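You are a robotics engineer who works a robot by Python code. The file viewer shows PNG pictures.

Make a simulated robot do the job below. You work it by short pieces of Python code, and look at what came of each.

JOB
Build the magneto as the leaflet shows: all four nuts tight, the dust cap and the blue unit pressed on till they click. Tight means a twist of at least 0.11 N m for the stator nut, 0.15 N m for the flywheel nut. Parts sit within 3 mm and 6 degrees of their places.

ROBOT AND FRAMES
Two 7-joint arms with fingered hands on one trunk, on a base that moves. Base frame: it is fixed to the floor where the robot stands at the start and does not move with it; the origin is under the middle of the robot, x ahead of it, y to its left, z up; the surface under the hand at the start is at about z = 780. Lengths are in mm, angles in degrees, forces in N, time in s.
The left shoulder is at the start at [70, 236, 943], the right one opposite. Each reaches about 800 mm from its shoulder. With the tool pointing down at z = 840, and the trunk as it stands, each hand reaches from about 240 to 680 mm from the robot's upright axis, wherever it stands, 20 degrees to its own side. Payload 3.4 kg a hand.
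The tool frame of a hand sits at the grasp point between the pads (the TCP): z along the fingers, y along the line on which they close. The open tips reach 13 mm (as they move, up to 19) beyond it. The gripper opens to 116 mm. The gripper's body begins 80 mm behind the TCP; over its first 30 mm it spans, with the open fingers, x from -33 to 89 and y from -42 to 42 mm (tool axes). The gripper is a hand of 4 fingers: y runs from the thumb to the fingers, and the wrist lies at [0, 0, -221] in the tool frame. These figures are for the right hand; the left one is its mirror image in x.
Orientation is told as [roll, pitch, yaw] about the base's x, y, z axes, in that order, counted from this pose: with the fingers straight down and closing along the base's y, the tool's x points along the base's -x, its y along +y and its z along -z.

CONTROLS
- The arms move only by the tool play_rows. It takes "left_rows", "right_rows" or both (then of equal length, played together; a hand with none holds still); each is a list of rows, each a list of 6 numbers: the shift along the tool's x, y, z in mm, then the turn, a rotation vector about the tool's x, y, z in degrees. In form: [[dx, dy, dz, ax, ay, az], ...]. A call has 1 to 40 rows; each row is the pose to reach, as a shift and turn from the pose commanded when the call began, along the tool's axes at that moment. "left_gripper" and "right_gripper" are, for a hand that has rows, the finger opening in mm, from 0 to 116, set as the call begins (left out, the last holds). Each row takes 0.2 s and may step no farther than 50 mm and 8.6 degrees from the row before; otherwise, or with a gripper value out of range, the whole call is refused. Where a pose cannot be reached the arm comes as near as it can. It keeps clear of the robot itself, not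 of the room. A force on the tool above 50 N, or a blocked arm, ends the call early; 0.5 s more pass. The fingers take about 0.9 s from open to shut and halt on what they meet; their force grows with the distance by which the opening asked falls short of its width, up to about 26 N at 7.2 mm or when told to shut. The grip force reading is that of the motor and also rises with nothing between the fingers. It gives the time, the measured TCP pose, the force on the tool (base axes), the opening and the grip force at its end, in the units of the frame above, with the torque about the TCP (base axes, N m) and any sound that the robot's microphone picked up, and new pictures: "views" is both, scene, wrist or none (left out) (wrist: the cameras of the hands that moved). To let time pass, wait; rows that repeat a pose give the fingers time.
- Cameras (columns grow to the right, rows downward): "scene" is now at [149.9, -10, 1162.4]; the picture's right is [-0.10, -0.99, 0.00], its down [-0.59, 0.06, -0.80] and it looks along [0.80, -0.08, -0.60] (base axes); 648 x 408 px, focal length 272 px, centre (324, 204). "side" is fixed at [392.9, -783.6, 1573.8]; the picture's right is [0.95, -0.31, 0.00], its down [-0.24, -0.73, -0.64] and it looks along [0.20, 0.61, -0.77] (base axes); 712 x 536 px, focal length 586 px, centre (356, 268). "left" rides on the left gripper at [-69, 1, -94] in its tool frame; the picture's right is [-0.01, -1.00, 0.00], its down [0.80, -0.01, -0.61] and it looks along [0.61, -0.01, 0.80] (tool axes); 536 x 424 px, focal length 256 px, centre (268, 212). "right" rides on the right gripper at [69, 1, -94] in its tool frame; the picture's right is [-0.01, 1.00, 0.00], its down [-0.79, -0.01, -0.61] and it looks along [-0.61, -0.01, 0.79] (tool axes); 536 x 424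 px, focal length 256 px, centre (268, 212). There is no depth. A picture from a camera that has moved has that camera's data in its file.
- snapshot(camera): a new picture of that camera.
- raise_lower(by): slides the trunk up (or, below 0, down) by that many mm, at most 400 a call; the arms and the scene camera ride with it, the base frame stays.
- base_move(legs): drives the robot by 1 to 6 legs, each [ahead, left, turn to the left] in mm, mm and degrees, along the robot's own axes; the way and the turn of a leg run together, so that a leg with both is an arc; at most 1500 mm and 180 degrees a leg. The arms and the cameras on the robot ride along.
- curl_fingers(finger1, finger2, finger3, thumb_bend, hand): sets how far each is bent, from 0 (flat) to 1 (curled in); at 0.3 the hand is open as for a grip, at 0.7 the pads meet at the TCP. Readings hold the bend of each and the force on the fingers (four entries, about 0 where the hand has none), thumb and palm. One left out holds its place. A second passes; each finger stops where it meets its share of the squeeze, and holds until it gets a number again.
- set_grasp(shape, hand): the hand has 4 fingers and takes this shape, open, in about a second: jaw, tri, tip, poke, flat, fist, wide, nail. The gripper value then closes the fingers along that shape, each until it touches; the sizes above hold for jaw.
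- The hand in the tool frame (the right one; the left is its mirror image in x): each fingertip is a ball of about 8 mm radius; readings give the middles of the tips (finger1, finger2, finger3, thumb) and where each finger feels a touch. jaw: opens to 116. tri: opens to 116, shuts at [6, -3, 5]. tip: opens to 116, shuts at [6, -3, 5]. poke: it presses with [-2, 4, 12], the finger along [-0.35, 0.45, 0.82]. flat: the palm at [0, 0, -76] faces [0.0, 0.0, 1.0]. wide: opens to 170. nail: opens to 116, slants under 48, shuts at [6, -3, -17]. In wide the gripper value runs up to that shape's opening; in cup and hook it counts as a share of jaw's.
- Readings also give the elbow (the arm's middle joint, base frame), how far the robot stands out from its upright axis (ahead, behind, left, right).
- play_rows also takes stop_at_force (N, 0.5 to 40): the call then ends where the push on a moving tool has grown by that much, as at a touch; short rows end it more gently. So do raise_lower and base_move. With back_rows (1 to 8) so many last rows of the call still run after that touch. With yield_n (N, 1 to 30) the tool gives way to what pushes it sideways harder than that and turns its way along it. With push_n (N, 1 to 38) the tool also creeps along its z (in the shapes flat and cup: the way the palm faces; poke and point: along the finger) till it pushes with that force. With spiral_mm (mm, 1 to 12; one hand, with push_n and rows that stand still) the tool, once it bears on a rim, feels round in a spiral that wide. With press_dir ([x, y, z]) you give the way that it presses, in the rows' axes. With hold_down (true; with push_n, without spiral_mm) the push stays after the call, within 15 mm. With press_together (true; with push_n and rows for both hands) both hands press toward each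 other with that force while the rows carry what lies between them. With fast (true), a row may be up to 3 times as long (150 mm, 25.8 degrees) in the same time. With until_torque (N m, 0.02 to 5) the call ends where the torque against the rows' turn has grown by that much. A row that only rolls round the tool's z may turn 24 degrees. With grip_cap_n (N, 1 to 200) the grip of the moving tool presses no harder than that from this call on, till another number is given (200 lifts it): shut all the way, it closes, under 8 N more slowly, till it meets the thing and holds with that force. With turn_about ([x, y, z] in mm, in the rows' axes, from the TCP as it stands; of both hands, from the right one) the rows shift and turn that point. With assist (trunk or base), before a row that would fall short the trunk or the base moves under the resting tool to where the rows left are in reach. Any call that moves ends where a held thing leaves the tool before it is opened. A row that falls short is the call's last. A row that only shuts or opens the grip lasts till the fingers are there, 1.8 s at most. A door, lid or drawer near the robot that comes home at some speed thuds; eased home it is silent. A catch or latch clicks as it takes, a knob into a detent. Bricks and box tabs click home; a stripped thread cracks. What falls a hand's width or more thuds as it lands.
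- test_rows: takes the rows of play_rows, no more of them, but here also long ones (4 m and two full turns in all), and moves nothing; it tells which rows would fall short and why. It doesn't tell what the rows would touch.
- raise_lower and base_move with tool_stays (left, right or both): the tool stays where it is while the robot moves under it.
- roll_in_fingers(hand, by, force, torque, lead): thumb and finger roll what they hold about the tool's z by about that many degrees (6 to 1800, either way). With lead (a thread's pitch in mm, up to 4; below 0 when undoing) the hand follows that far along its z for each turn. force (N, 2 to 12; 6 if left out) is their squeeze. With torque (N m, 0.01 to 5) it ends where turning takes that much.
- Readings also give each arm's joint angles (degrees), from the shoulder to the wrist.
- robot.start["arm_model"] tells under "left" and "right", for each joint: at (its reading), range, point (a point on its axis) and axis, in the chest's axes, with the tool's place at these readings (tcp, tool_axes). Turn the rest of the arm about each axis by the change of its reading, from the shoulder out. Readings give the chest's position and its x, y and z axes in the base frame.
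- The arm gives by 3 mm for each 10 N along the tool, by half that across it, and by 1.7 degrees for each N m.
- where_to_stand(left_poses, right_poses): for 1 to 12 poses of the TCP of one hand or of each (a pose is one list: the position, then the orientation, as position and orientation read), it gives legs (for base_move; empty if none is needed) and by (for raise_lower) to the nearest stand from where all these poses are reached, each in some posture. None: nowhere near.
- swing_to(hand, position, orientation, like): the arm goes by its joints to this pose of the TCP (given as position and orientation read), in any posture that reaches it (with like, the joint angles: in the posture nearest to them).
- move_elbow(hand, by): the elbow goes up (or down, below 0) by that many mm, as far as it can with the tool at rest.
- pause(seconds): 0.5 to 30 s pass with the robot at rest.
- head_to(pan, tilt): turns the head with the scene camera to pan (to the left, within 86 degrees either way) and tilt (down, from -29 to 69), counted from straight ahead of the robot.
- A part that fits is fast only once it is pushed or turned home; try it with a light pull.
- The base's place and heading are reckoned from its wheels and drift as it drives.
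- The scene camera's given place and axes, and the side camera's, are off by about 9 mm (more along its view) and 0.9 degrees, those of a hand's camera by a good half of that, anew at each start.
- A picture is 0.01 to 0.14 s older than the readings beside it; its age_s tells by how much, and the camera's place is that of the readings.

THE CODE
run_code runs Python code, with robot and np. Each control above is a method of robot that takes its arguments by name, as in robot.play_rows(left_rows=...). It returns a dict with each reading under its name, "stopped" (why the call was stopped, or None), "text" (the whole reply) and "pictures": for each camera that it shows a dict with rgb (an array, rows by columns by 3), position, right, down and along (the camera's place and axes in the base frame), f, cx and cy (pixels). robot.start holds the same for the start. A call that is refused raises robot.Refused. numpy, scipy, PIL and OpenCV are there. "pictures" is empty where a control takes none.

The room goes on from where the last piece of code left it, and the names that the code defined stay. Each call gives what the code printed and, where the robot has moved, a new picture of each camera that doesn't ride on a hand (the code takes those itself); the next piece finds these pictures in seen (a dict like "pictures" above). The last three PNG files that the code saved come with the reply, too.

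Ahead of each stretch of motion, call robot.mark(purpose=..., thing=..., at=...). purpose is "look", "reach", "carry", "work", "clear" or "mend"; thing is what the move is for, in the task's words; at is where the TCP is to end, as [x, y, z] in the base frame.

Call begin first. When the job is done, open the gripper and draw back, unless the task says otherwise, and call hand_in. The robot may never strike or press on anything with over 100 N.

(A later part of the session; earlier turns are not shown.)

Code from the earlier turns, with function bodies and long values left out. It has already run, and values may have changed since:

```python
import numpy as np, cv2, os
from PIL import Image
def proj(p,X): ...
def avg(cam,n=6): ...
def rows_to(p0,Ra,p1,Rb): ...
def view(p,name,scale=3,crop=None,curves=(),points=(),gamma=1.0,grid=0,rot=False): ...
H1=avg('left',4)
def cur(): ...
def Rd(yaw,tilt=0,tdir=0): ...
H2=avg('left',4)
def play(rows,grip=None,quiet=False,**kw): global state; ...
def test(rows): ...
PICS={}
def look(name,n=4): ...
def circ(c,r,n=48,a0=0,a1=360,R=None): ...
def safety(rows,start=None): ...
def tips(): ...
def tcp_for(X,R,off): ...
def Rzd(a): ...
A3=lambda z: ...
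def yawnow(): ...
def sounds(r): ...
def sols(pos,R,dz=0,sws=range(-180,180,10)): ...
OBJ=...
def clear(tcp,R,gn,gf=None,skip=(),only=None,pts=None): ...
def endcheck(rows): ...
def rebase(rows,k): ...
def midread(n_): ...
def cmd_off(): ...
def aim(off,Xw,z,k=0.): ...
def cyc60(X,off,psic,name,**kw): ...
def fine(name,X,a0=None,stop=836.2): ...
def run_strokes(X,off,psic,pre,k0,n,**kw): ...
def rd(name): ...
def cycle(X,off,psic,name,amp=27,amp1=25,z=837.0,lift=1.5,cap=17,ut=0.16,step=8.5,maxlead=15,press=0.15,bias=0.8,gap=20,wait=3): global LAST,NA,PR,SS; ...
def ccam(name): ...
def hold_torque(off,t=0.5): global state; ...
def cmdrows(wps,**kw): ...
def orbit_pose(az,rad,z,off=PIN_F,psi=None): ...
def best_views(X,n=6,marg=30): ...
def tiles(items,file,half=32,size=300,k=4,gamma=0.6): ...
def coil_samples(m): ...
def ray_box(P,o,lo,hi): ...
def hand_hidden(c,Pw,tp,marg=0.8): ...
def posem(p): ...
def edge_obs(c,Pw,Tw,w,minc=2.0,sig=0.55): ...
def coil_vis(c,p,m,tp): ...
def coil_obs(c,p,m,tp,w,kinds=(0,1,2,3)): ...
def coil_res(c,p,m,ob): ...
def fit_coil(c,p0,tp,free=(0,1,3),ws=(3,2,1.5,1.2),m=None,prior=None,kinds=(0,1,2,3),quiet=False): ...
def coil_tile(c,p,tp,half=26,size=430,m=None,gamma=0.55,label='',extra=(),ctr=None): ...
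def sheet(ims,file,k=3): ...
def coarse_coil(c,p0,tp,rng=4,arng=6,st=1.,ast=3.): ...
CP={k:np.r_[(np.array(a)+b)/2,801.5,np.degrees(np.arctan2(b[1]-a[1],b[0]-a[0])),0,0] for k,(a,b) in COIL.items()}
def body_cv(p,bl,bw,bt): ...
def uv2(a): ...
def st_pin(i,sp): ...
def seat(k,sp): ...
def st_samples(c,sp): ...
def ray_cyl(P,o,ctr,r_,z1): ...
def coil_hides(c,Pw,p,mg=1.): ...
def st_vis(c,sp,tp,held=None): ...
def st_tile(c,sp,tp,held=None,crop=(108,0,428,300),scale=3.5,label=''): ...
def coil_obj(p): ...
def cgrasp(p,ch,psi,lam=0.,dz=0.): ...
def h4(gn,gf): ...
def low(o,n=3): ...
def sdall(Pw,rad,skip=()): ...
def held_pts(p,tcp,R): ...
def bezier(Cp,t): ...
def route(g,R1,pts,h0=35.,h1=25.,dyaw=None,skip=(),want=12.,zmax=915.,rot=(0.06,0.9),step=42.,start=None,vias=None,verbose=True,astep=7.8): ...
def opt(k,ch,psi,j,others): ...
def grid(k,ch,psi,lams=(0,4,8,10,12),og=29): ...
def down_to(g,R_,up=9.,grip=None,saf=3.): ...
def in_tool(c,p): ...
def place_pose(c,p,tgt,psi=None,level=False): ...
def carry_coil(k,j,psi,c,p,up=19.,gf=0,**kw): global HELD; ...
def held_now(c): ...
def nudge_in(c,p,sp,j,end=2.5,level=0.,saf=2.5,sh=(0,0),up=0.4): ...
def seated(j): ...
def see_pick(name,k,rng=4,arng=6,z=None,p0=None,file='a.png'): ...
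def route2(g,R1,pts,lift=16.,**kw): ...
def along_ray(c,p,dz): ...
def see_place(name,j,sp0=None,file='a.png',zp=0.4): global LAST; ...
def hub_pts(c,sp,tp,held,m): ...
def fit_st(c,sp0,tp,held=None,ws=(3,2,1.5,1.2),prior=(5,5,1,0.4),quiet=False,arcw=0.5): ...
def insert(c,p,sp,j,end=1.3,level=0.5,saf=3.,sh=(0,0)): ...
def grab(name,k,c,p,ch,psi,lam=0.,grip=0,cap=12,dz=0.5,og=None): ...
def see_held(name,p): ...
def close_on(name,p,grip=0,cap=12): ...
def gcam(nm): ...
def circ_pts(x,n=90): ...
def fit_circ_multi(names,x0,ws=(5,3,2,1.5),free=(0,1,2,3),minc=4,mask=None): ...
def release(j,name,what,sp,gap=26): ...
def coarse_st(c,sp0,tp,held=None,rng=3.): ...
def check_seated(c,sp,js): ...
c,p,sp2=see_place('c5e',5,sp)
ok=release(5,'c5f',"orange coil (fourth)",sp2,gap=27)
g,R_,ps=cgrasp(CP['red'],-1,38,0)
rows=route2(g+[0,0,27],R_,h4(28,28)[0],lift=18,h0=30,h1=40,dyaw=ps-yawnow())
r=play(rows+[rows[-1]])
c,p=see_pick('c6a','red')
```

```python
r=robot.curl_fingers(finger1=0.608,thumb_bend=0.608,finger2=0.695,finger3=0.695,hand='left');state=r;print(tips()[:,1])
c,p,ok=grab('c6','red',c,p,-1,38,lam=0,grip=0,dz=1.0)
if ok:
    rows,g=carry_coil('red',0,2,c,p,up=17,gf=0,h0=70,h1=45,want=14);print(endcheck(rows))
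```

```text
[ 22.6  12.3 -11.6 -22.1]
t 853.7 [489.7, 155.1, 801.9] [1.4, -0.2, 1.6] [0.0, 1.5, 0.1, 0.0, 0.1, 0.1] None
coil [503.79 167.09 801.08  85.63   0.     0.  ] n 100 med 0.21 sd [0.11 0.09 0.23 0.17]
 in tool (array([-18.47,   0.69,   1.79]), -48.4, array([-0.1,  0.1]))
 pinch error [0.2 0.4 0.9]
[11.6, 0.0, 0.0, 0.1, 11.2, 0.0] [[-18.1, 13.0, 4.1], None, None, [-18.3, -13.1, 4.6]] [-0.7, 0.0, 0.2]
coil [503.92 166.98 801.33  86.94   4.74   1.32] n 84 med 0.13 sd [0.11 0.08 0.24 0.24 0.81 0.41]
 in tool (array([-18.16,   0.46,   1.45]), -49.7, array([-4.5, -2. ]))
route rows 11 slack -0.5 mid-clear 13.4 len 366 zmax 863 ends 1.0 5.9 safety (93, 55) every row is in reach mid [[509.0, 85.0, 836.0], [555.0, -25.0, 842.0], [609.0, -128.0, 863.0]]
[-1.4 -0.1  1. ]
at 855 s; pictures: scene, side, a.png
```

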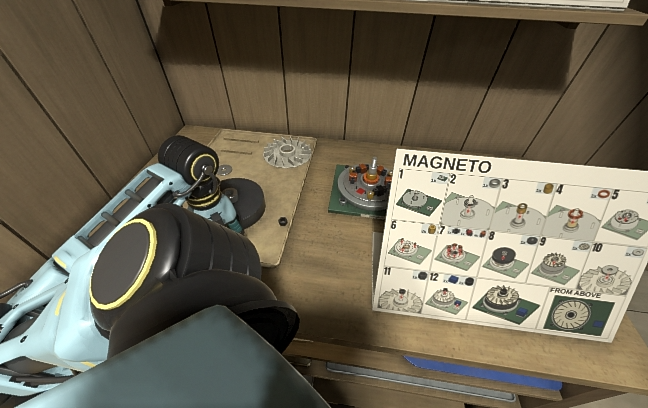

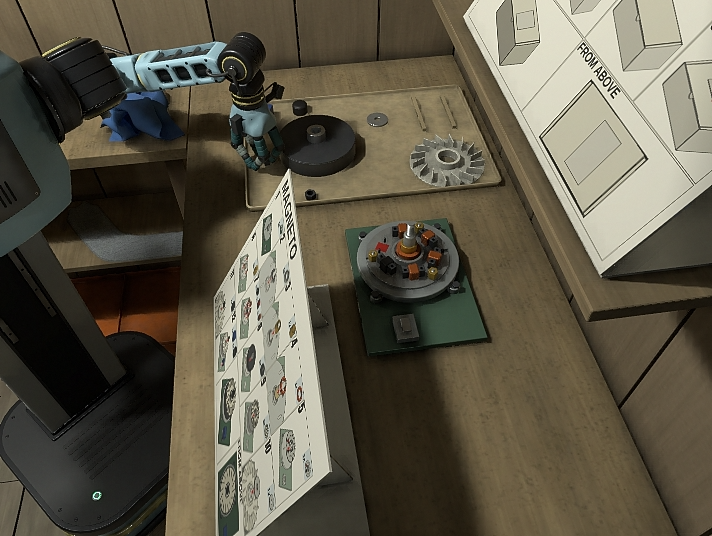

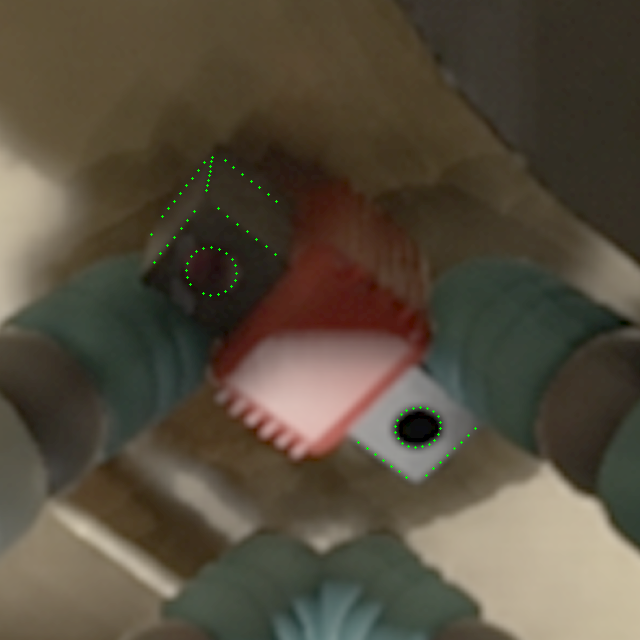

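```python
p[4:]=0;p=fit_coil(c,p,tips(),free=(0,1,2,3),prior=(5,5,0.6,5,1,1));print(in_tool(c,p))
rows,g=carry_coil('red',0,2,c,p,up=17,gf=0,h0=70,h1=45,want=14)
assert min(safety(rows))>8 and 'every row' in test(rows)
robot.mark(purpose="carry",thing="red coil to the pins at the red mark",at=g.round().tolist())
r=play(rows+[rows[-1]]);sounds(r);print(state['left_finger forces'])
c,p,sp=see_place('c6d',0,zp=0.6);check_seated(c,sp,[5])
Image.fromarray(view(c,None,scale=8,crop=(190,100,310,215),gamma=0.6,curves=[circ(st_pin(0,sp),1.77,20),circ(st_pin(0,sp)+[0,0,9.2],1.77,20)])).save('b.png')
```

```text
coil [504.29 167.19 802.18  86.06   0.     0.  ] n 83 med 0.17 sd [0.12 0.1  0.25 0.19]
(array([-18.58,   0.41,   0.6 ]), -48.8, array([-0. ,  0.1]))
route rows 11 slack -0.3 mid-clear 13.6 len 365 zmax 862 ends 1.3 5.5 safety (96, 55) every row is in reach mid [[506.0, 85.0, 833.0], [558.0, -21.0, 847.0], [607.0, -128.0, 862.0]]
stopped: None | clock 858.7 | position [620.2, -162.0, 850.2] | orientation [0.0, -0.1, 1.0] | ft_force [0.2, 0.4, -0.2] | moment [-0.01, 0.03, 0.0] | finger_gap 14.1 | grasp_force 11.8 | joint angles [-47.1, 108.0, 35.1, 95.3, -78.9, 75.6, -14.6] | elbow [511.9, 116.1, 1142.9]
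    left_touch : [[-18.0, 13.7, 4.4], None, None, [-18.4, -14.0, 4.2]]
    left joints allow a turn about the tool's z of : [150.0, -190.0]
[11.8, 0.1, 0.0, 0.0, 11.6, 0.1]
coil [ 638.39 -160.29  850.21   51.03   -1.12   -0.73] n 91 med 0.20 sd [0.14 0.05 0.25 0.23 0.42 0.4 ]
 in tool (array([-18.43,   0.36,   0.75]), -50.0, array([1.3, 0.1]))
stator [ 675.36 -189.6   817.92    0.16] med 0.18 sd [0.07 0.06 0.17 0.24] {0: 4, 12: 19, 13: 36, 14: 34}
 error: bottom [-0.75 -0.45 16.6 ] top [-1.11 -0.41 16.59] yaw 0.69
P5 vs seat [ 0.06 -0.02 -1.28 -2.11] [ 0.06 -0.11 -0.72 -2.34 -0.27  1.46]
at 859 s; pictures: scene, side, a.png, b.png
```

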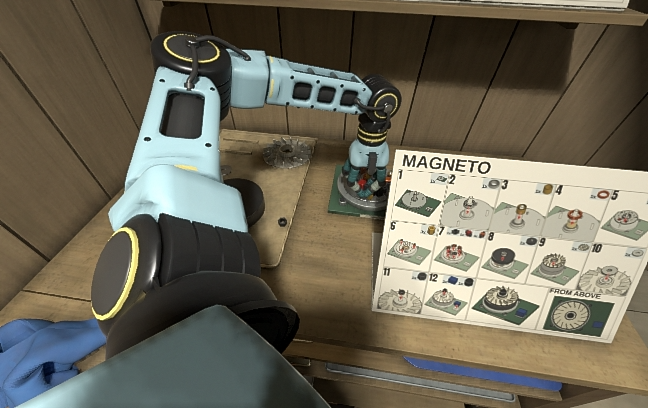

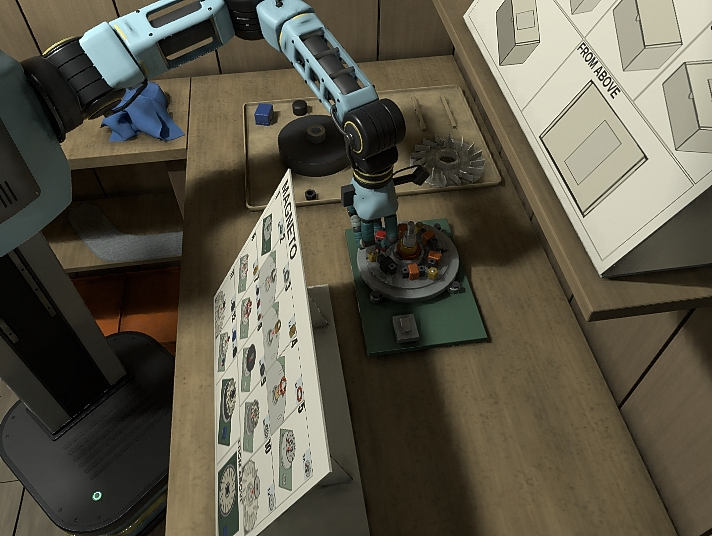

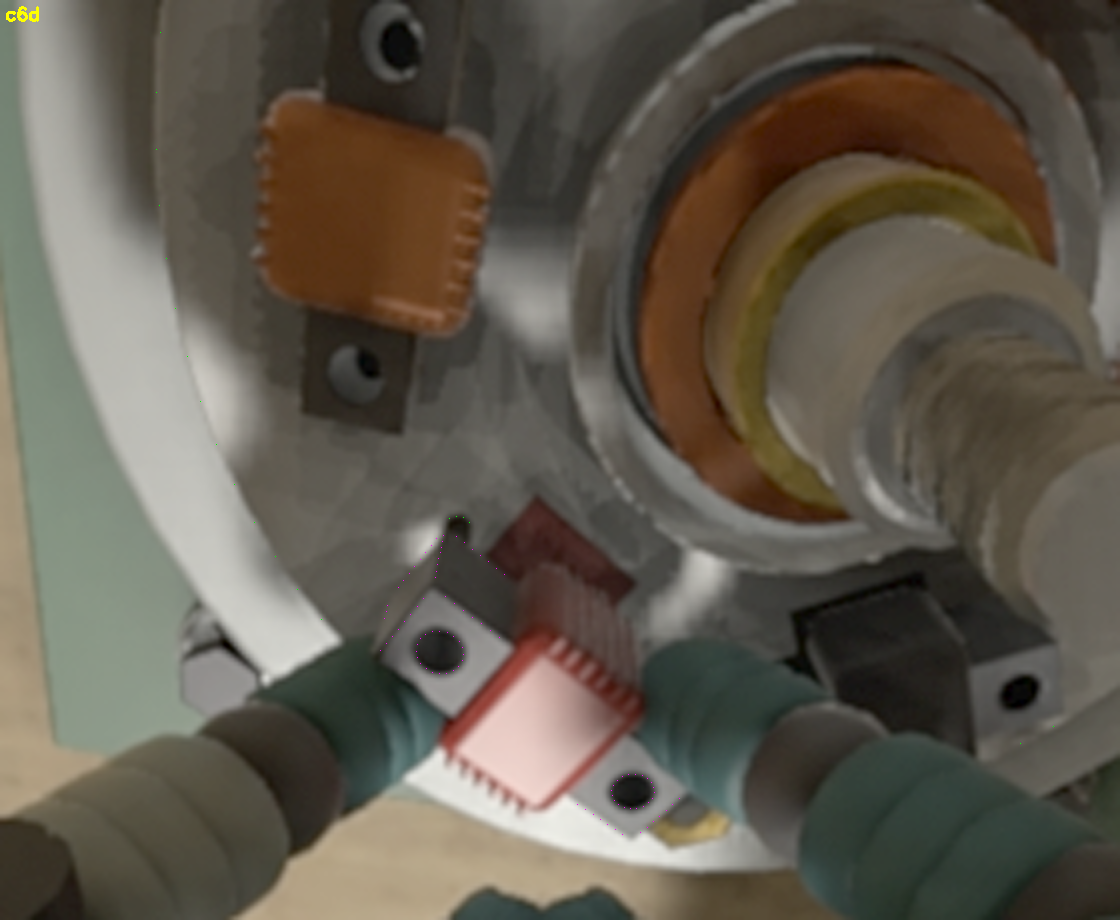

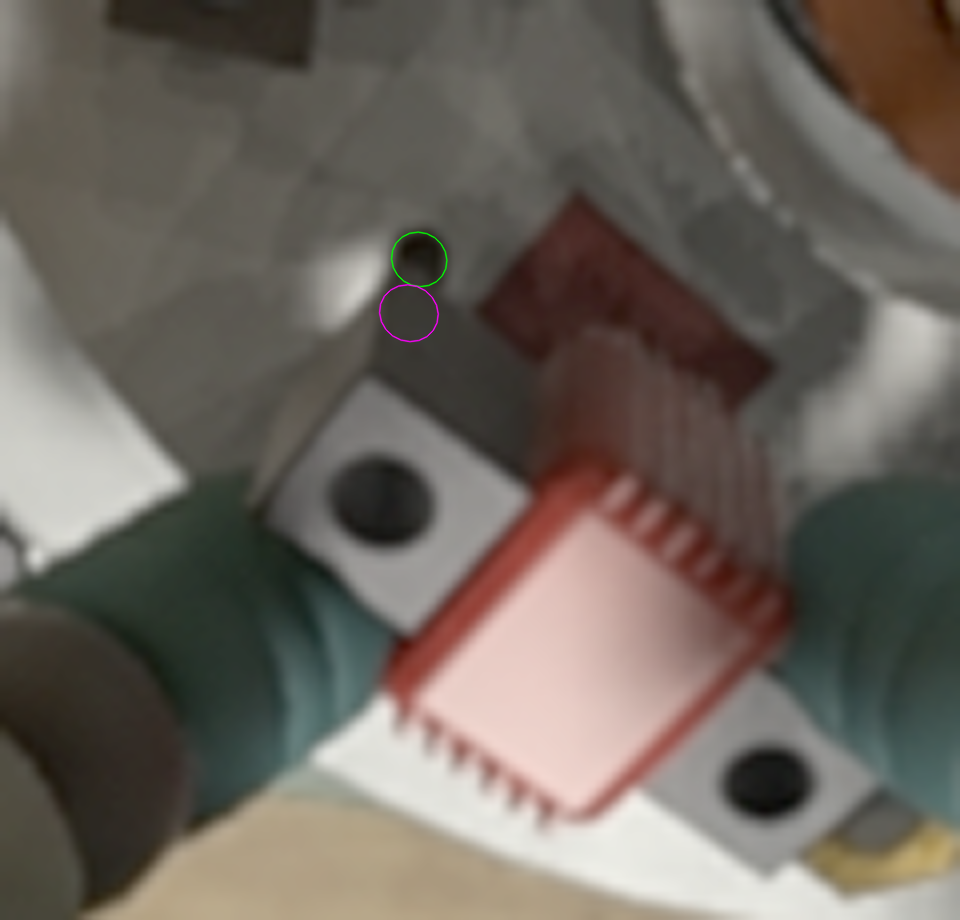

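```python
r,g=insert(c,p,sp,0,level=0.4)
c,p,sp2=see_place('c6e',0,sp)
```

```text
t 860.3 above seat -0.5 [0.2, -0.1, -0.5] [0.01, -0.02, -0.03] [12.8, 0.1, 0.0, 0.1, 13.2, 0.0] None
coil [ 639.55 -159.93  835.76   50.48    0.13   -1.21] n 92 med 0.17 sd [0.21 0.05 0.39 0.27 0.32 0.62]
 in tool (array([-18.71,  -0.05,   0.02]), -50.0, array([ 1.3, -1. ]))
stator [ 674.75 -190.37  816.76    0.16] med 0.19 sd [0.06 0.07 0.17 0.28] {12: 20, 13: 33, 14: 31}
 error: bottom [0.84 0.99 3.31] top [0.66 0.71 3.3 ] yaw 0.14
at 860 s; pictures: scene, side, a.png
```

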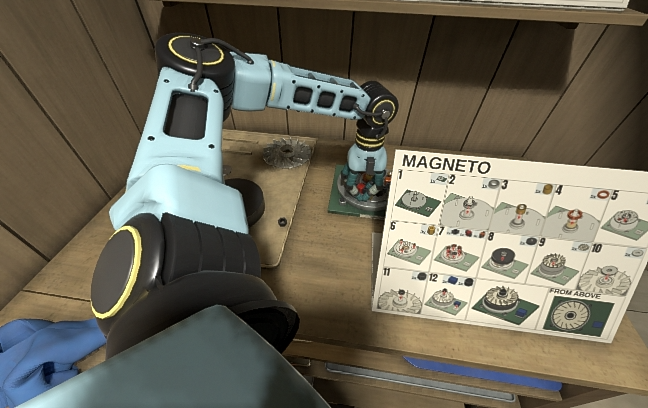

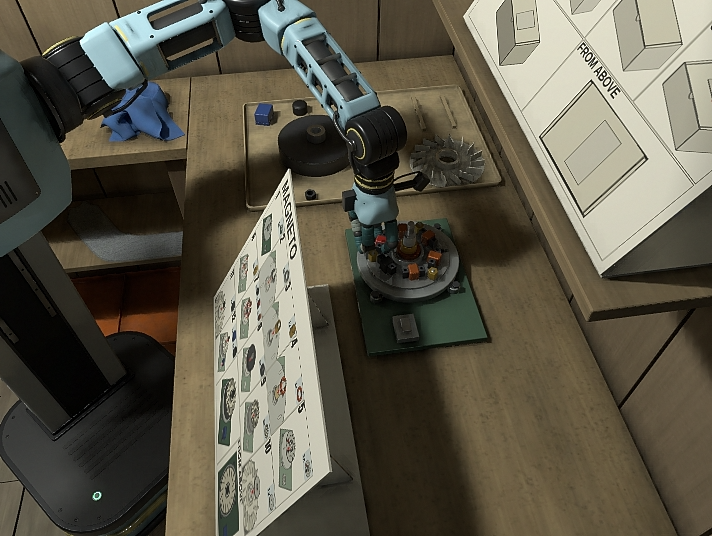

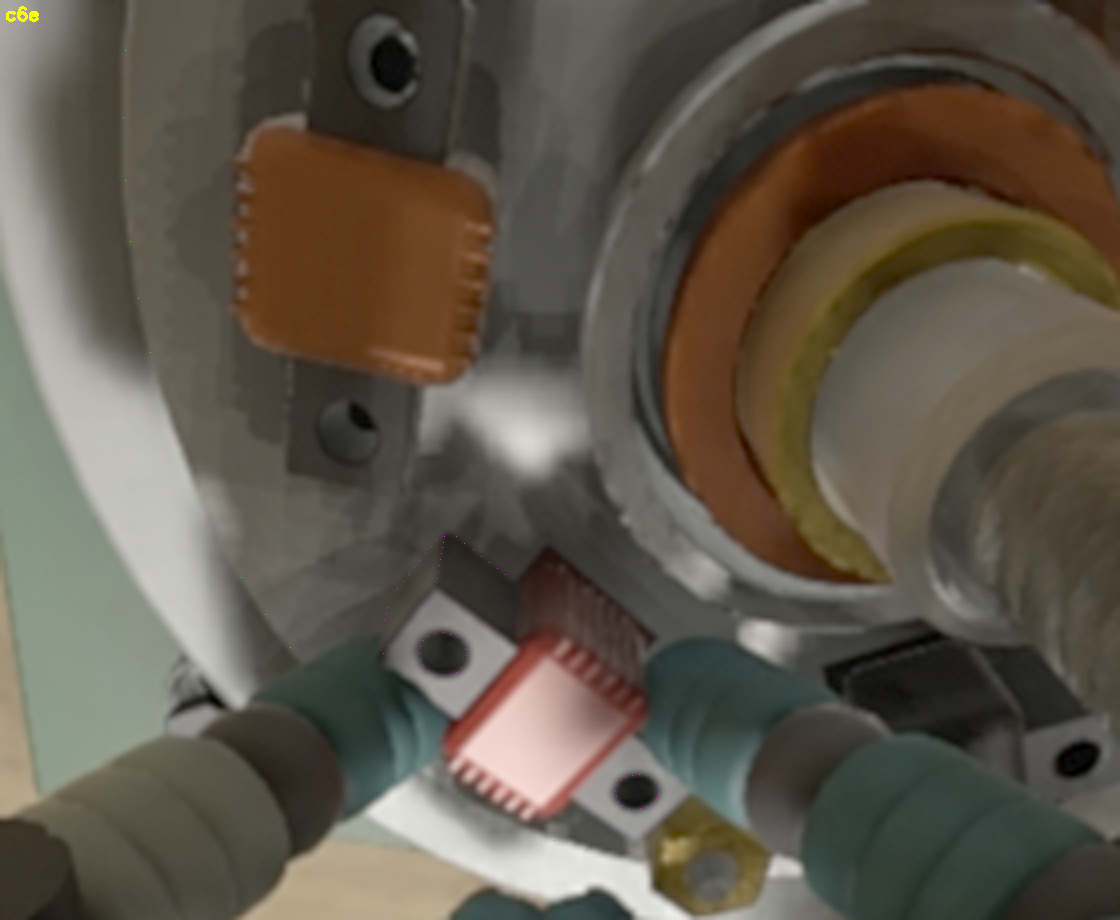

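```python
ok=release(0,'c6f',"red coil",sp2,gap=26);print(ok)
Xh=np.array([612.3,161.5,838]);bv=best_views(Xh,40,marg=10);print(bv)
Xf=np.array([855,41,800]);print(best_views(Xf,25,marg=10))
```

```text
[0.0, 0.1, 0.3, 0.0, 0.5, 0.0] [0.4, -0.2, 0.3] [ 20.8  21.  -24.6 -22. ]
coil [ 639.15 -159.85  835.85   49.91   -0.12   -0.85] n 113 med 0.20 sd [0.11 0.05 0.22 0.22 0.3  0.34]
 in tool (array([-18.68,  -0.2 ,  -0.3 ]), -49.5, array([ 1.2, -0.6]))
stator [ 674.6  -190.29  817.48    0.16] med 0.13 sd [0.06 0.06 0.14 0.28] {12: 18, 13: 31, 14: 30}
 error: bottom [0.58 0.86 2.68] top [0.41 0.71 2.67] yaw -0.43
True
[(140, 'Y0', 464, 315), (149, 'G', 431, 390), (149, 'Y2', 456, 313), (150, 'F', 431, 387), (150, 'Y1', 453, 312), (158, 'E', 422, 370), (163, 'O2', 328, 405), (173, 'c4b', 232, 363), (173, 'c4c', 232, 363), (178, 'O', 326, 371), (178, 'c5b', 185, 411), (178, 'c5c', 184, 411), (193, 'c4a', 236, 320), (201, 'c5a', 190, 367), (233, 'C', 324, 330), (240, 'B', 186, 265), (275, 'W13b', 88, 410), (283, 'c4e', 503, 346), (283, 'c4f', 502, 347), (292, 'O5', 13, 294), (292, 'O6', 11, 294), (292, 'c4d', 490, 342), (293, 'O4', 11, 292), (294, 'O3', 10, 291), (298, 'c5d', 184, 399), (308, 'W16b', 168, 412), (309, 'W10b', 168, 410), (309, 'W11b', 168, 410), (310, 'W1b', 173, 412), (310, 'W4b', 170, 410), (310, 'W5b', 171, 411), (311, 'W6b', 172, 410), (311, 'W8b', 169, 407), (311, 'W9b', 171, 409), (328, 'O7', 52, 262), (328, 'O8', 51, 264), (328, 'O9', 51, 263), (376, 'A', 113, 215), (600, 'H2', 96, 218)]
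[(148, 'Z3', 508, 194), (151, 'ST2', 515, 390), (152, 'ST3', 512, 389), (155, 'Z0', 494, 155), (155, 'Z1', 494, 155), (155, 'Z2', 494, 155), (176, 'ST1', 475, 360), (176, 'c2b', 415, 310), (176, 'c2c', 416, 310), (182, 'ST4', 473, 355), (197, 'c2a', 400, 277), (264, 'ST8', 22, 364), (265, 'ST9', 23, 363), (268, 'ST14', 29, 361), (282, 'R0', 24, 346), (315, 'c4e', 259, 327), (315, 'c4f', 258, 328), (326, 'c4d', 255, 315), (341, 'R11', 166, 389), (341, 'R27', 168, 390), (342, 'R13', 168, 388), (342, 'R24', 168, 389), (342, 'R25', 167, 389), (342, 'R26', 168, 389), (343, 'R12', 168, 387)]
at 862 s; pictures: scene, side, b.png
```

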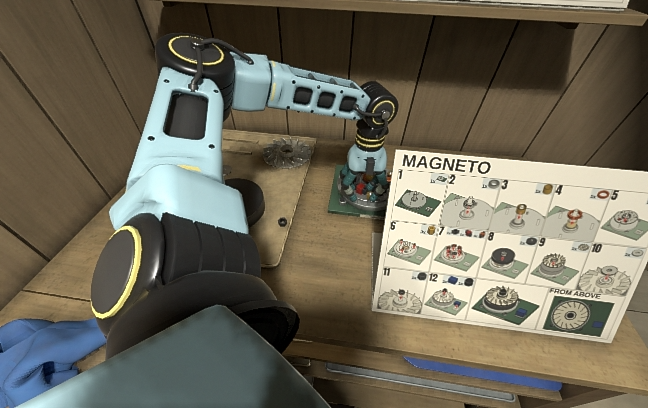

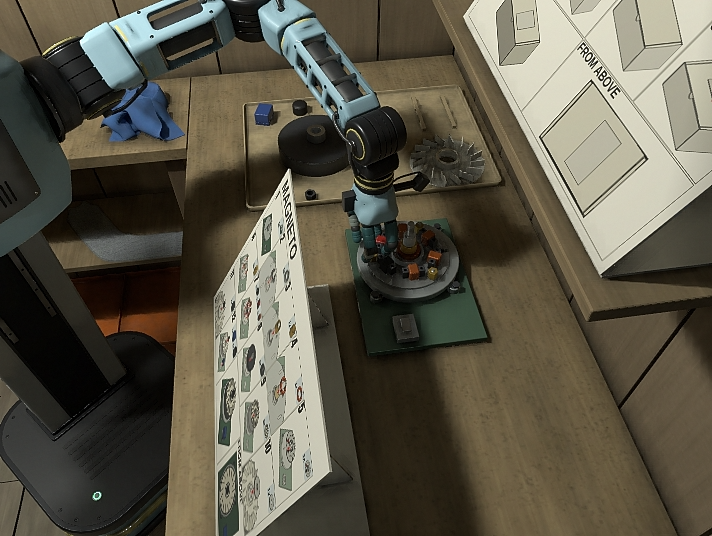

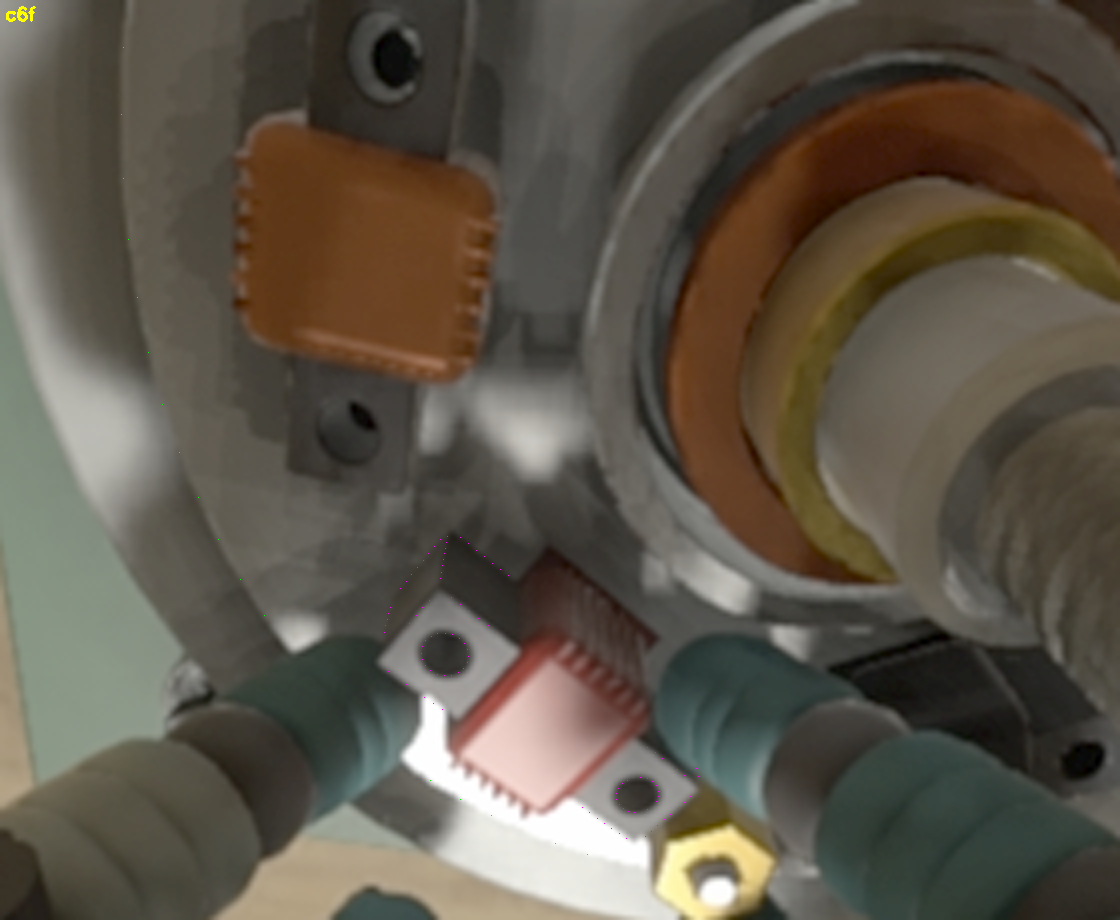

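```python
tiles([(n_,Xh) for n_ in ('Y0','c4b','c4a','c5a','B','A')],'a.png',half=35,size=420,k=3)
tiles([(n_,Xf) for n_ in ('Z0','Z3','ST1','c4d','c2a','c3a')],'b.png',half=90,size=420,k=3)
sd_=avg('side',8);Image.fromarray(view(sd_,None,scale=4.5,crop=(235,80,510,300),gamma=0.7)).save('c.png')
```

```text
at 862 s; pictures: a.png, b.png, c.png
```

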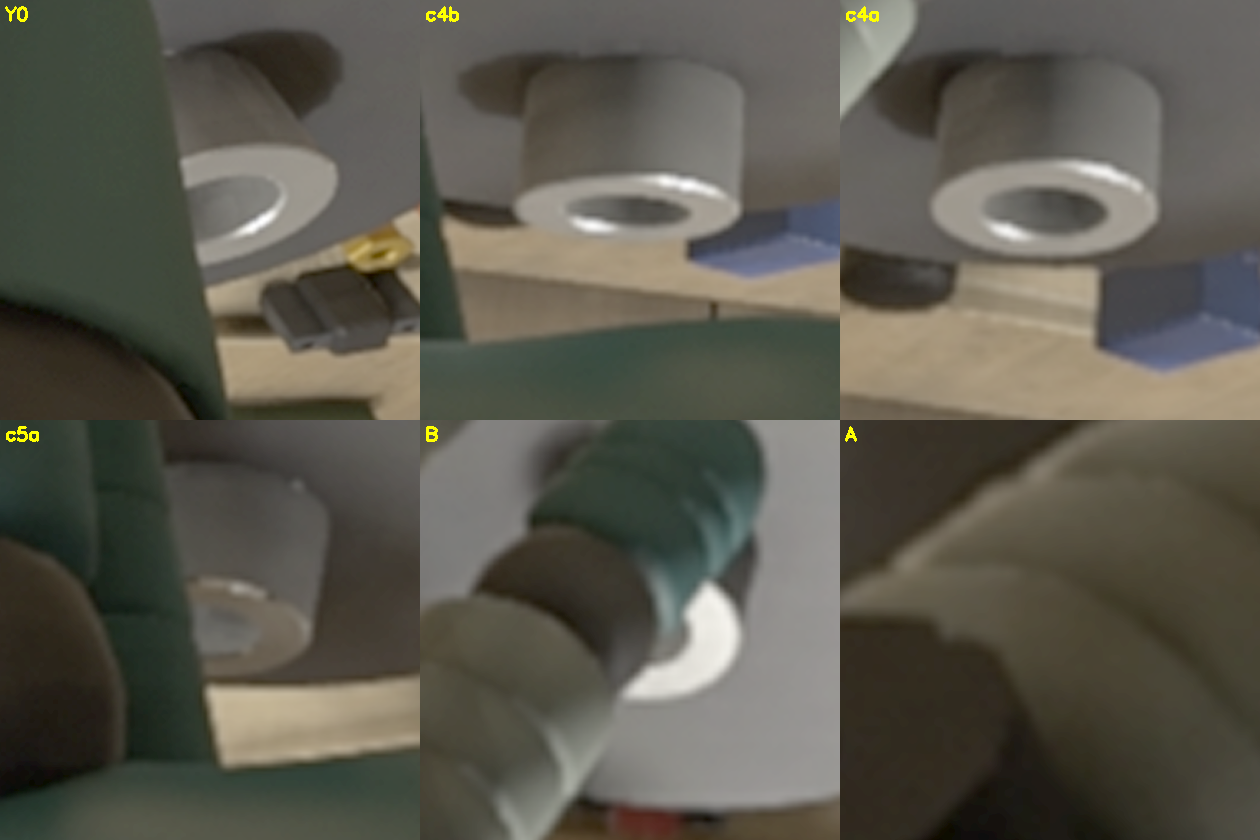

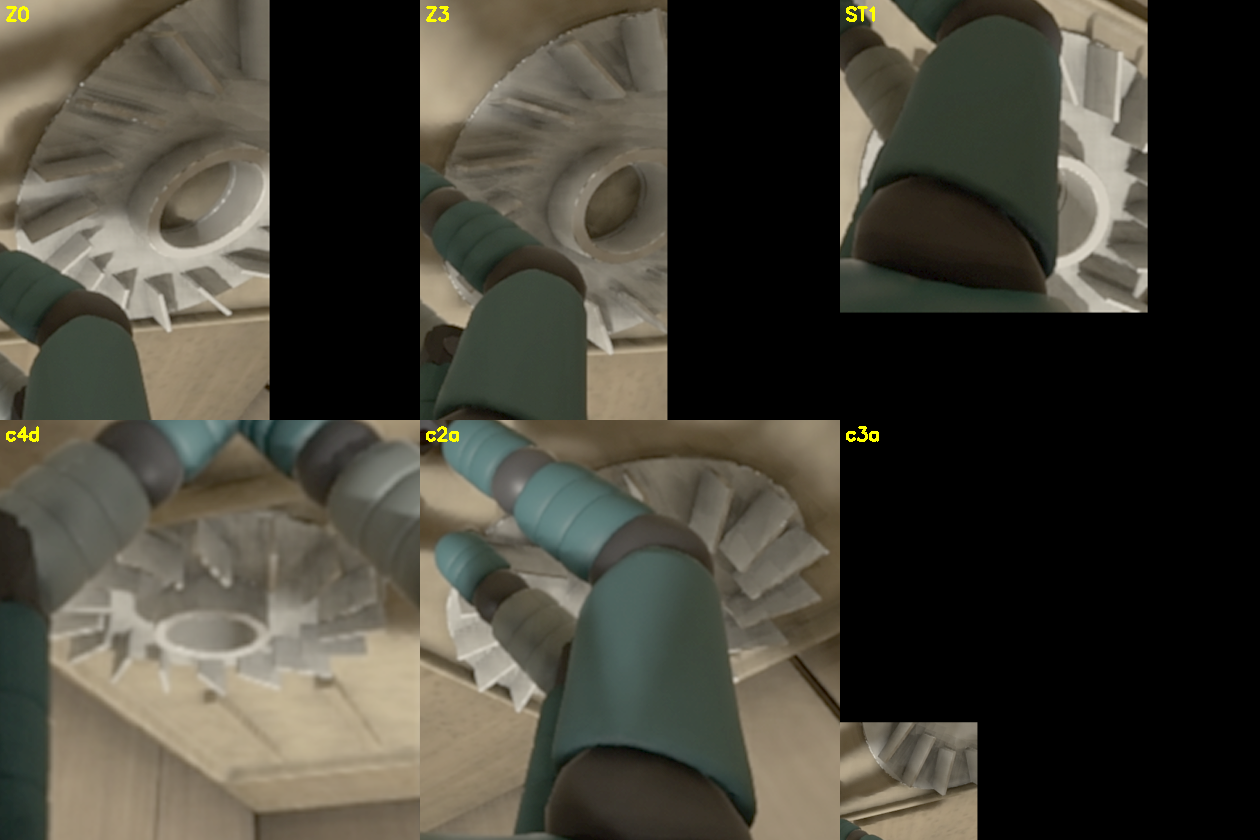

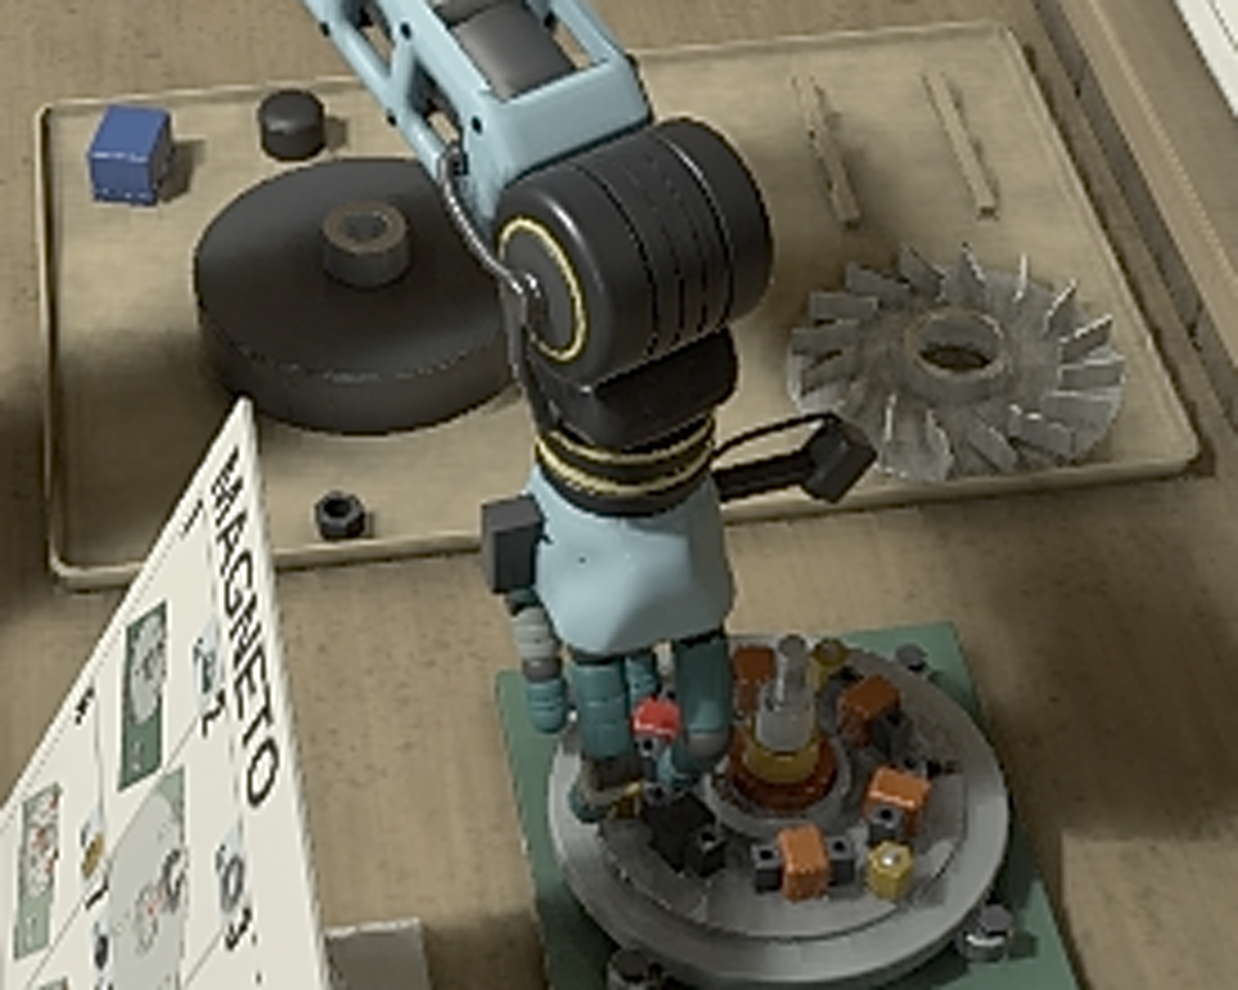

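```python
HT=fit_circ_multi(['c4a','c4b','Y0','c5a','B'],[612.3,161.5,839,18.],ws=(4,3,2,1.5),minc=3)
HI=fit_circ_multi(['c4a','c4b','Y0'],[*HT[:3],10.3],ws=(2,1.5),free=(3,),minc=3)
def tile2(nm,X,curves,half=30,size=420,gamma=0.6,pts=()):
    c_=gcam(nm) if isinstance(nm,str) else nm;d=(np.array(X[:3])-c_['position'])@c_['along'];u,v=proj(c_,X[:3]);h=half*c_['f']/d;k=2*h/size
    M=np.array([[k,0,u-h-0.5+k/2],[0,k,v-h-0.5+k/2]]);im=cv2.warpAffine(c_['rgb'],M,(size,size),flags=cv2.INTER_CUBIC|cv2.WARP_INVERSE_MAP);im=(255*(im/255.)**gamma).astype(np.uint8)
    cols=[(0,255,0),(255,0,255),(0,255,255),(255,255,0),(255,0,0)]
    for i,cv in enumerate(curves): cv2.polylines(im,[np.round(((proj(c_,cv)-[u-h,v-h])/k-0.5)*16).astype(np.int32)],True,cols[i%5],1,cv2.LINE_AA,4)
    for i,q in enumerate(pts): q=(proj(c_,q)-[u-h,v-h])/k-0.5;cv2.drawMarker(im,(int(round(q[0])),int(round(q[1]))),cols[i%5],cv2.MARKER_CROSS,9,1)
    if isinstance(nm,str): cv2.putText(im,nm,(5,20),0,0.6,(255,255,0),2)
    return im
sheet([tile2(n_,HT,[circ(HT[:3],HT[3],60),circ(HT[:3],HI[3],60),circ([*HT[:2],819],HT[3],60)]) for n_ in ('c4a','c4b','Y0')]+
 [tile2(n_,A3(875),[circ(A3(896),6,40),circ(A3(871),9.9,40),circ(A3(850),13.2,40)],half=40) for n_ in ('c2d','R0','c6d')],'a.png',3)
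```

```text
circle [612.37 161.35 838.09  18.58] [('c4a', 68, 0.65), ('c4b', 89, 0.4), ('Y0', 28, 0.17), ('c5a', 35, 0.22), ('B', 26, 0.98)]
circle [612.37 161.35 838.09  10.06] [('c4a', 70, 0.81), ('c4b', 90, 0.5), ('Y0', 3, 0.42)]
at 862 s; pictures: a.png
```

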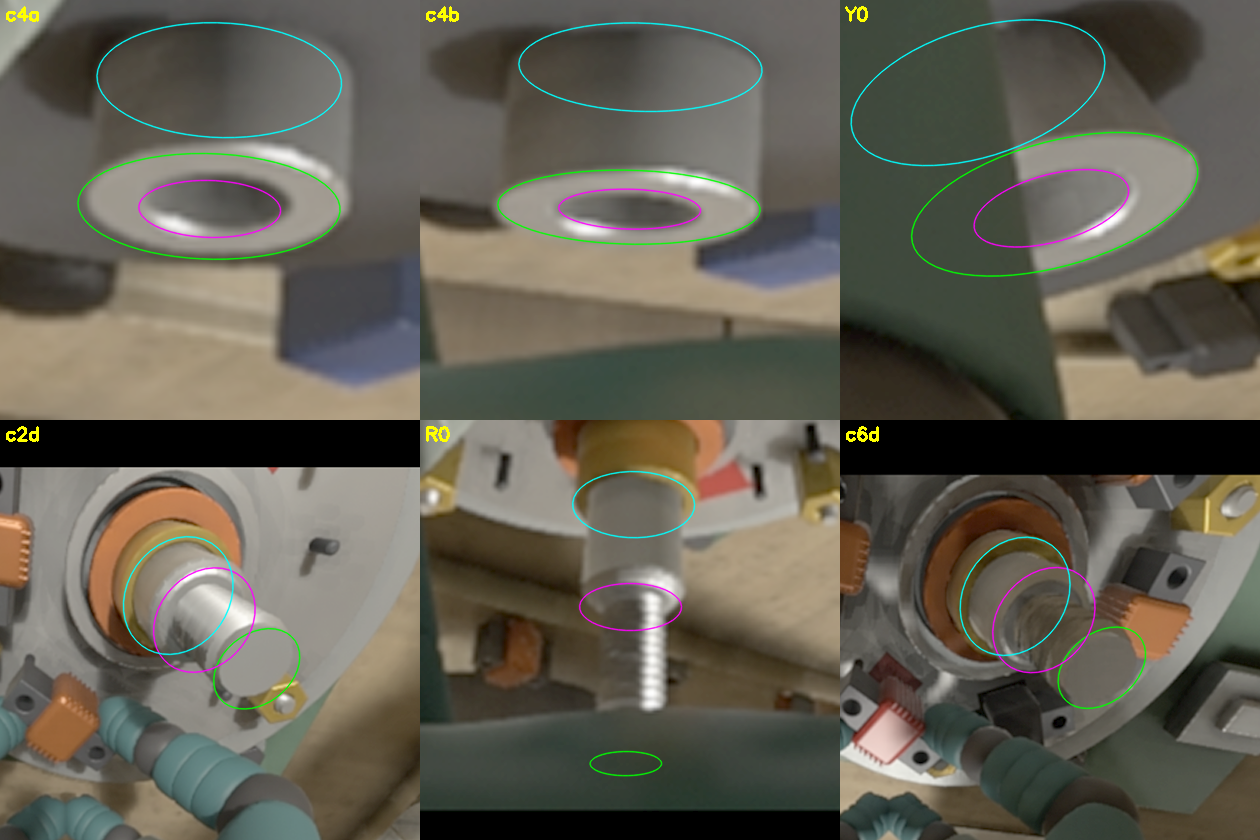

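```python
OBJ['fly']=[('cyl',HT[:2],78.6,783,819.2),('cyl',HT[:2],18.7,783,838.3)]
OFF4=np.array([0.2,0.3,4.6]);RF=Rd(-10,7,-10)
g=tcp_for([HT[0],HT[1],832.3],RF,OFF4);print(g,low(clear(g,RF,0,pts=h4(32,32))))
rows=route2(g+[0,0,26],RF,h4(30,30)[0],lift=18,h0=30,h1=20)
robot.mark(purpose="reach",thing="flywheel (by its hub)",at=g.round().tolist())
r=play(rows+[rows[-1]]);sounds(r);print(tips()[:,1])
look('f1',6);c=ccam('f1')
H1=fit_circ_multi(['f1'],HT,ws=(5,3,2,1.5),free=(0,1,2),minc=3);H2=fit_circ_multi(['f1'],[*H1[:3],10.3],ws=(3,2,1.5),free=(3,),minc=3);F1=fit_circ_multi(['f1'],[*H1[:2],819,78.5],ws=(6,3,2,1.5),free=(0,1,2),minc=3)
Image.fromarray(view(c,None,scale=2.2,gamma=0.65,curves=[circ(H1[:3],H1[3],60),circ(H1[:3],H2[3],60),circ(F1[:3],F1[3],120),circ([*H1[:2],F1[2]],H1[3],60)])).save('a.png')
```

```text
Traceback (most recent call last):
  File "code242", line 3, in <module>
    g=tcp_for([HT[0],HT[1],832.3],RF,OFF4);print(g,low(clear(g,RF,0,pts=h4(32,32))))
                                                       ~~~~~^^^^^^^^^^^^^^^^^^^^^^
  File "code134", line 36, in clear
    dd=np.min([(sd_box(Pw,*s_[1:]) if s_[0]=='box' else sd_cyl(Pw,*s_[1:]))-Hh[:,3] for s_ in sh],0);out[k]=(round(float(dd.min()),1),int(tag[dd.argmin()]))
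ValueError: zero-size array to reduction operation minimum which has no identity
at 862 s; pictures: none, as the robot has not moved
```

```python
OBJ.pop('pins',None)
g=tcp_for([HT[0],HT[1],832.3],RF,OFF4);print(g,low(clear(g,RF,0,pts=h4(32,32))))
rows=route2(g+[0,0,26],RF,h4(30,30)[0],lift=18,h0=30,h1=20)
robot.mark(purpose="reach",thing="flywheel (by its hub)",at=g.round().tolist())
r=play(rows+[rows[-1]]);sounds(r);print(tips()[:,1])
look('f1',6);c=ccam('f1')
H1=fit_circ_multi(['f1'],HT,ws=(5,3,2,1.5),free=(0,1,2),minc=3);H2=fit_circ_multi(['f1'],[*H1[:3],10.3],ws=(3,2,1.5),free=(3,),minc=3);F1=fit_circ_multi(['f1'],[*H1[:2],819,78.5],ws=(6,3,2,1.5),free=(0,1,2),minc=3)
Image.fromarray(view(c,None,scale=2.2,gamma=0.65,curves=[circ(H1[:3],H1[3],60),circ(H1[:3],H2[3],60),circ(F1[:3],F1[3],120),circ([*H1[:2],F1[2]],H1[3],60)])).save('a.png')
```

```text
[611.96 161.12 836.89] [(-0.3, 'fly', 1), (35.4, 'floor', 1), (85.7, 'cap', 1)]
route rows 10 slack -0.1 mid-clear 15.2 len 327 zmax 868 ends 6.5 11.6 safety (90, 62)  mid [[618.0, -78.0, 866.0], [615.0, 43.0, 864.0], [613.0, 122.0, 868.0]]
every row is in reach [0.2 0.2 0. ]
stopped: None | clock 864.9 | position [612.6, 161.7, 864.2] | orientation [-0.1, -7.3, -9.8] | ft_force [-0.9, -0.2, -0.2] | moment [0.0, -0.02, -0.01] | finger_gap 27.1 | grasp_force 0.1 | joint angles [-52.2, 38.4, 79.1, 116.5, -114.1, 107.7, -69.3] | elbow [328.5, 291.7, 968.7]
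    left joints allow a turn about the tool's z of : [100.0, -240.0]
[ 20.8  21.  -21.4 -21.6]
circle [612.94 161.54 837.39  18.58] [('f1', 66, 0.09)]
circle [612.94 161.54 837.39  10.51] [('f1', 90, 0.21)]
circle [614.14 161.28 820.11  78.5 ] [('f1', 60, 0.18)]
at 865 s; pictures: scene, side, a.png
```

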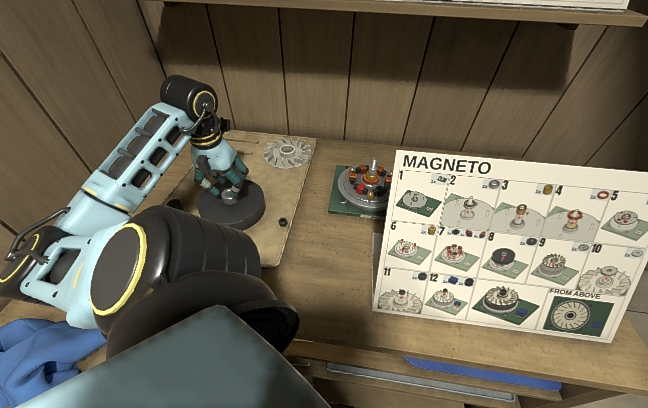

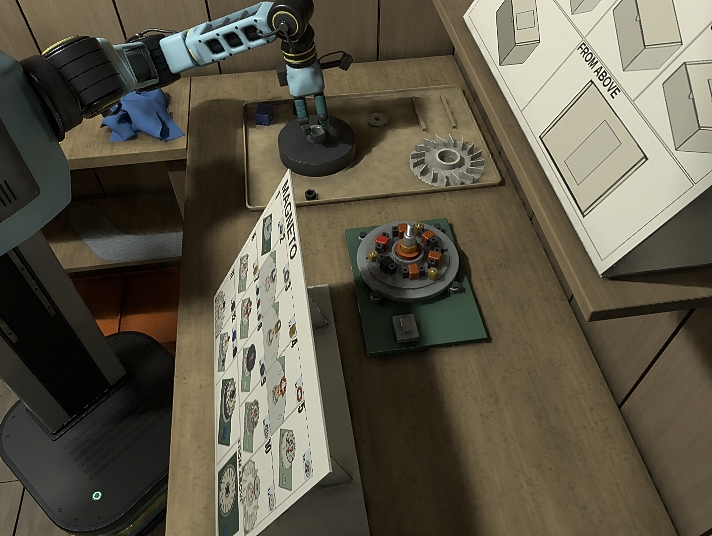

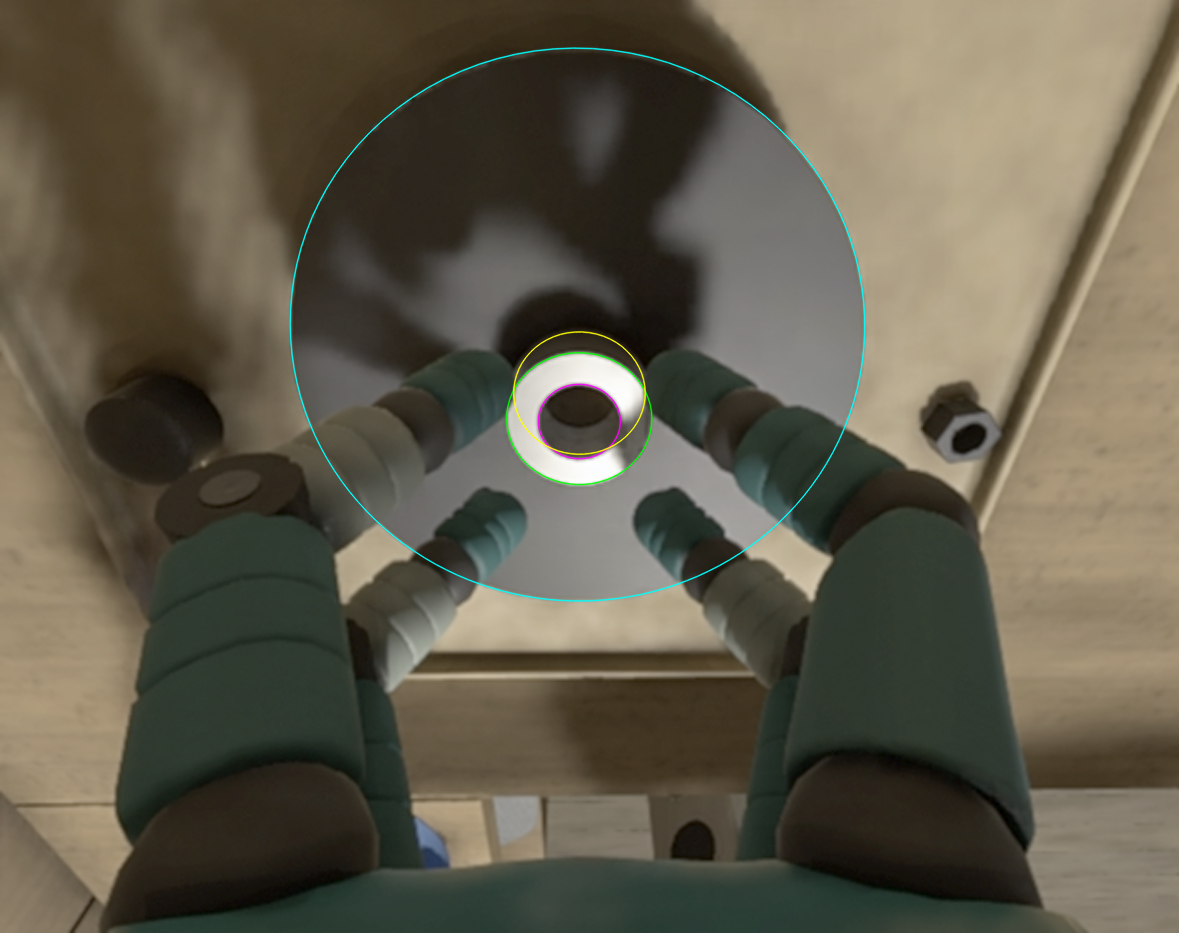

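```python
FH=np.array([613.8,161.35,839.2]);OBJ['fly']=[('cyl',FH[:2],78.6,783,820),('cyl',FH[:2],18.5,783,839.3)]
g=tcp_for([FH[0],FH[1],833.0],RF,OFF4);offH=FH-g
def fly_pts(top):
    P=[top+[0,0,-52]+75*uv2(a) for a in np.arange(0,360,5.)]+[top+[0,0,-23]+75*uv2(a) for a in np.arange(0,360,10.)]+[top+[x_,y_,-21] for x_ in np.arange(-66,67,11.) for y_ in np.arange(-66,67,11.) if np.hypot(x_,y_)<70]
    return np.c_[np.array(P),np.full(len(P),4.)]
fp=fly_pts(FH);fp[:,:3]=(fp[:,:3]-g)@RF
SHF=np.array([675.9,-190.4]);g1=np.r_[SHF,930]-offH
def fly_route(start,**kw):
    return route(g1,RF,np.vstack([h4(19,19)[0],fp]),h0=70,h1=70,skip=('fly',),want=11,zmax=972,start=start,step=36,vias=[np.array([610,40,1000,640,-150,1010.]),np.array([610,60,960,640,-130,1040.])],**kw)
rows=fly_route((g,RF));p0,Ra=cur()
Pk=[g+RF@np.array(r_[:3]) for r_ in rows];print(np.round(Pk))
full=[[float(v) for v in rows_to(p0,Ra,q_,RF)] for q_ in [g]+Pk+[g1-[0,0,30],g1-[0,0,58]]];print(robot.test_rows(left_rows=full)['text'],endcheck(full),safety(full))
```

```text
route rows 13 slack -0.4 mid-clear 10.6 len 408 zmax 963 ends -0.3 8.0 safety (16, 96)  mid [[620.0, 62.0, 891.0], [637.0, -32.0, 936.0], [662.0, -130.0, 962.0]]
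[[ 614.  155.  852.]
 [ 615.  129.  869.]
 [ 617.   96.  881.]
 [ 620.   62.  891.]
 [ 624.   30.  904.]
 [ 629.   -2.  919.]
 [ 637.  -32.  936.]
 [ 645.  -63.  951.]
 [ 654.  -96.  960.]
 [ 662. -130.  962.]
 [ 670. -164.  957.]
 [ 675. -186.  942.]
 [ 675. -191.  928.]]
every row is in reach
left fingertips at the last pose, as now bent (base frame): [[696.0, -175.0, 867.0], [659.0, -168.0, 861.0], [652.0, -209.0, 861.0], [689.0, -216.0, 866.0]] [-1.8 -1.  -2.4] (16, 93)
at 865 s; pictures: scene, side
```

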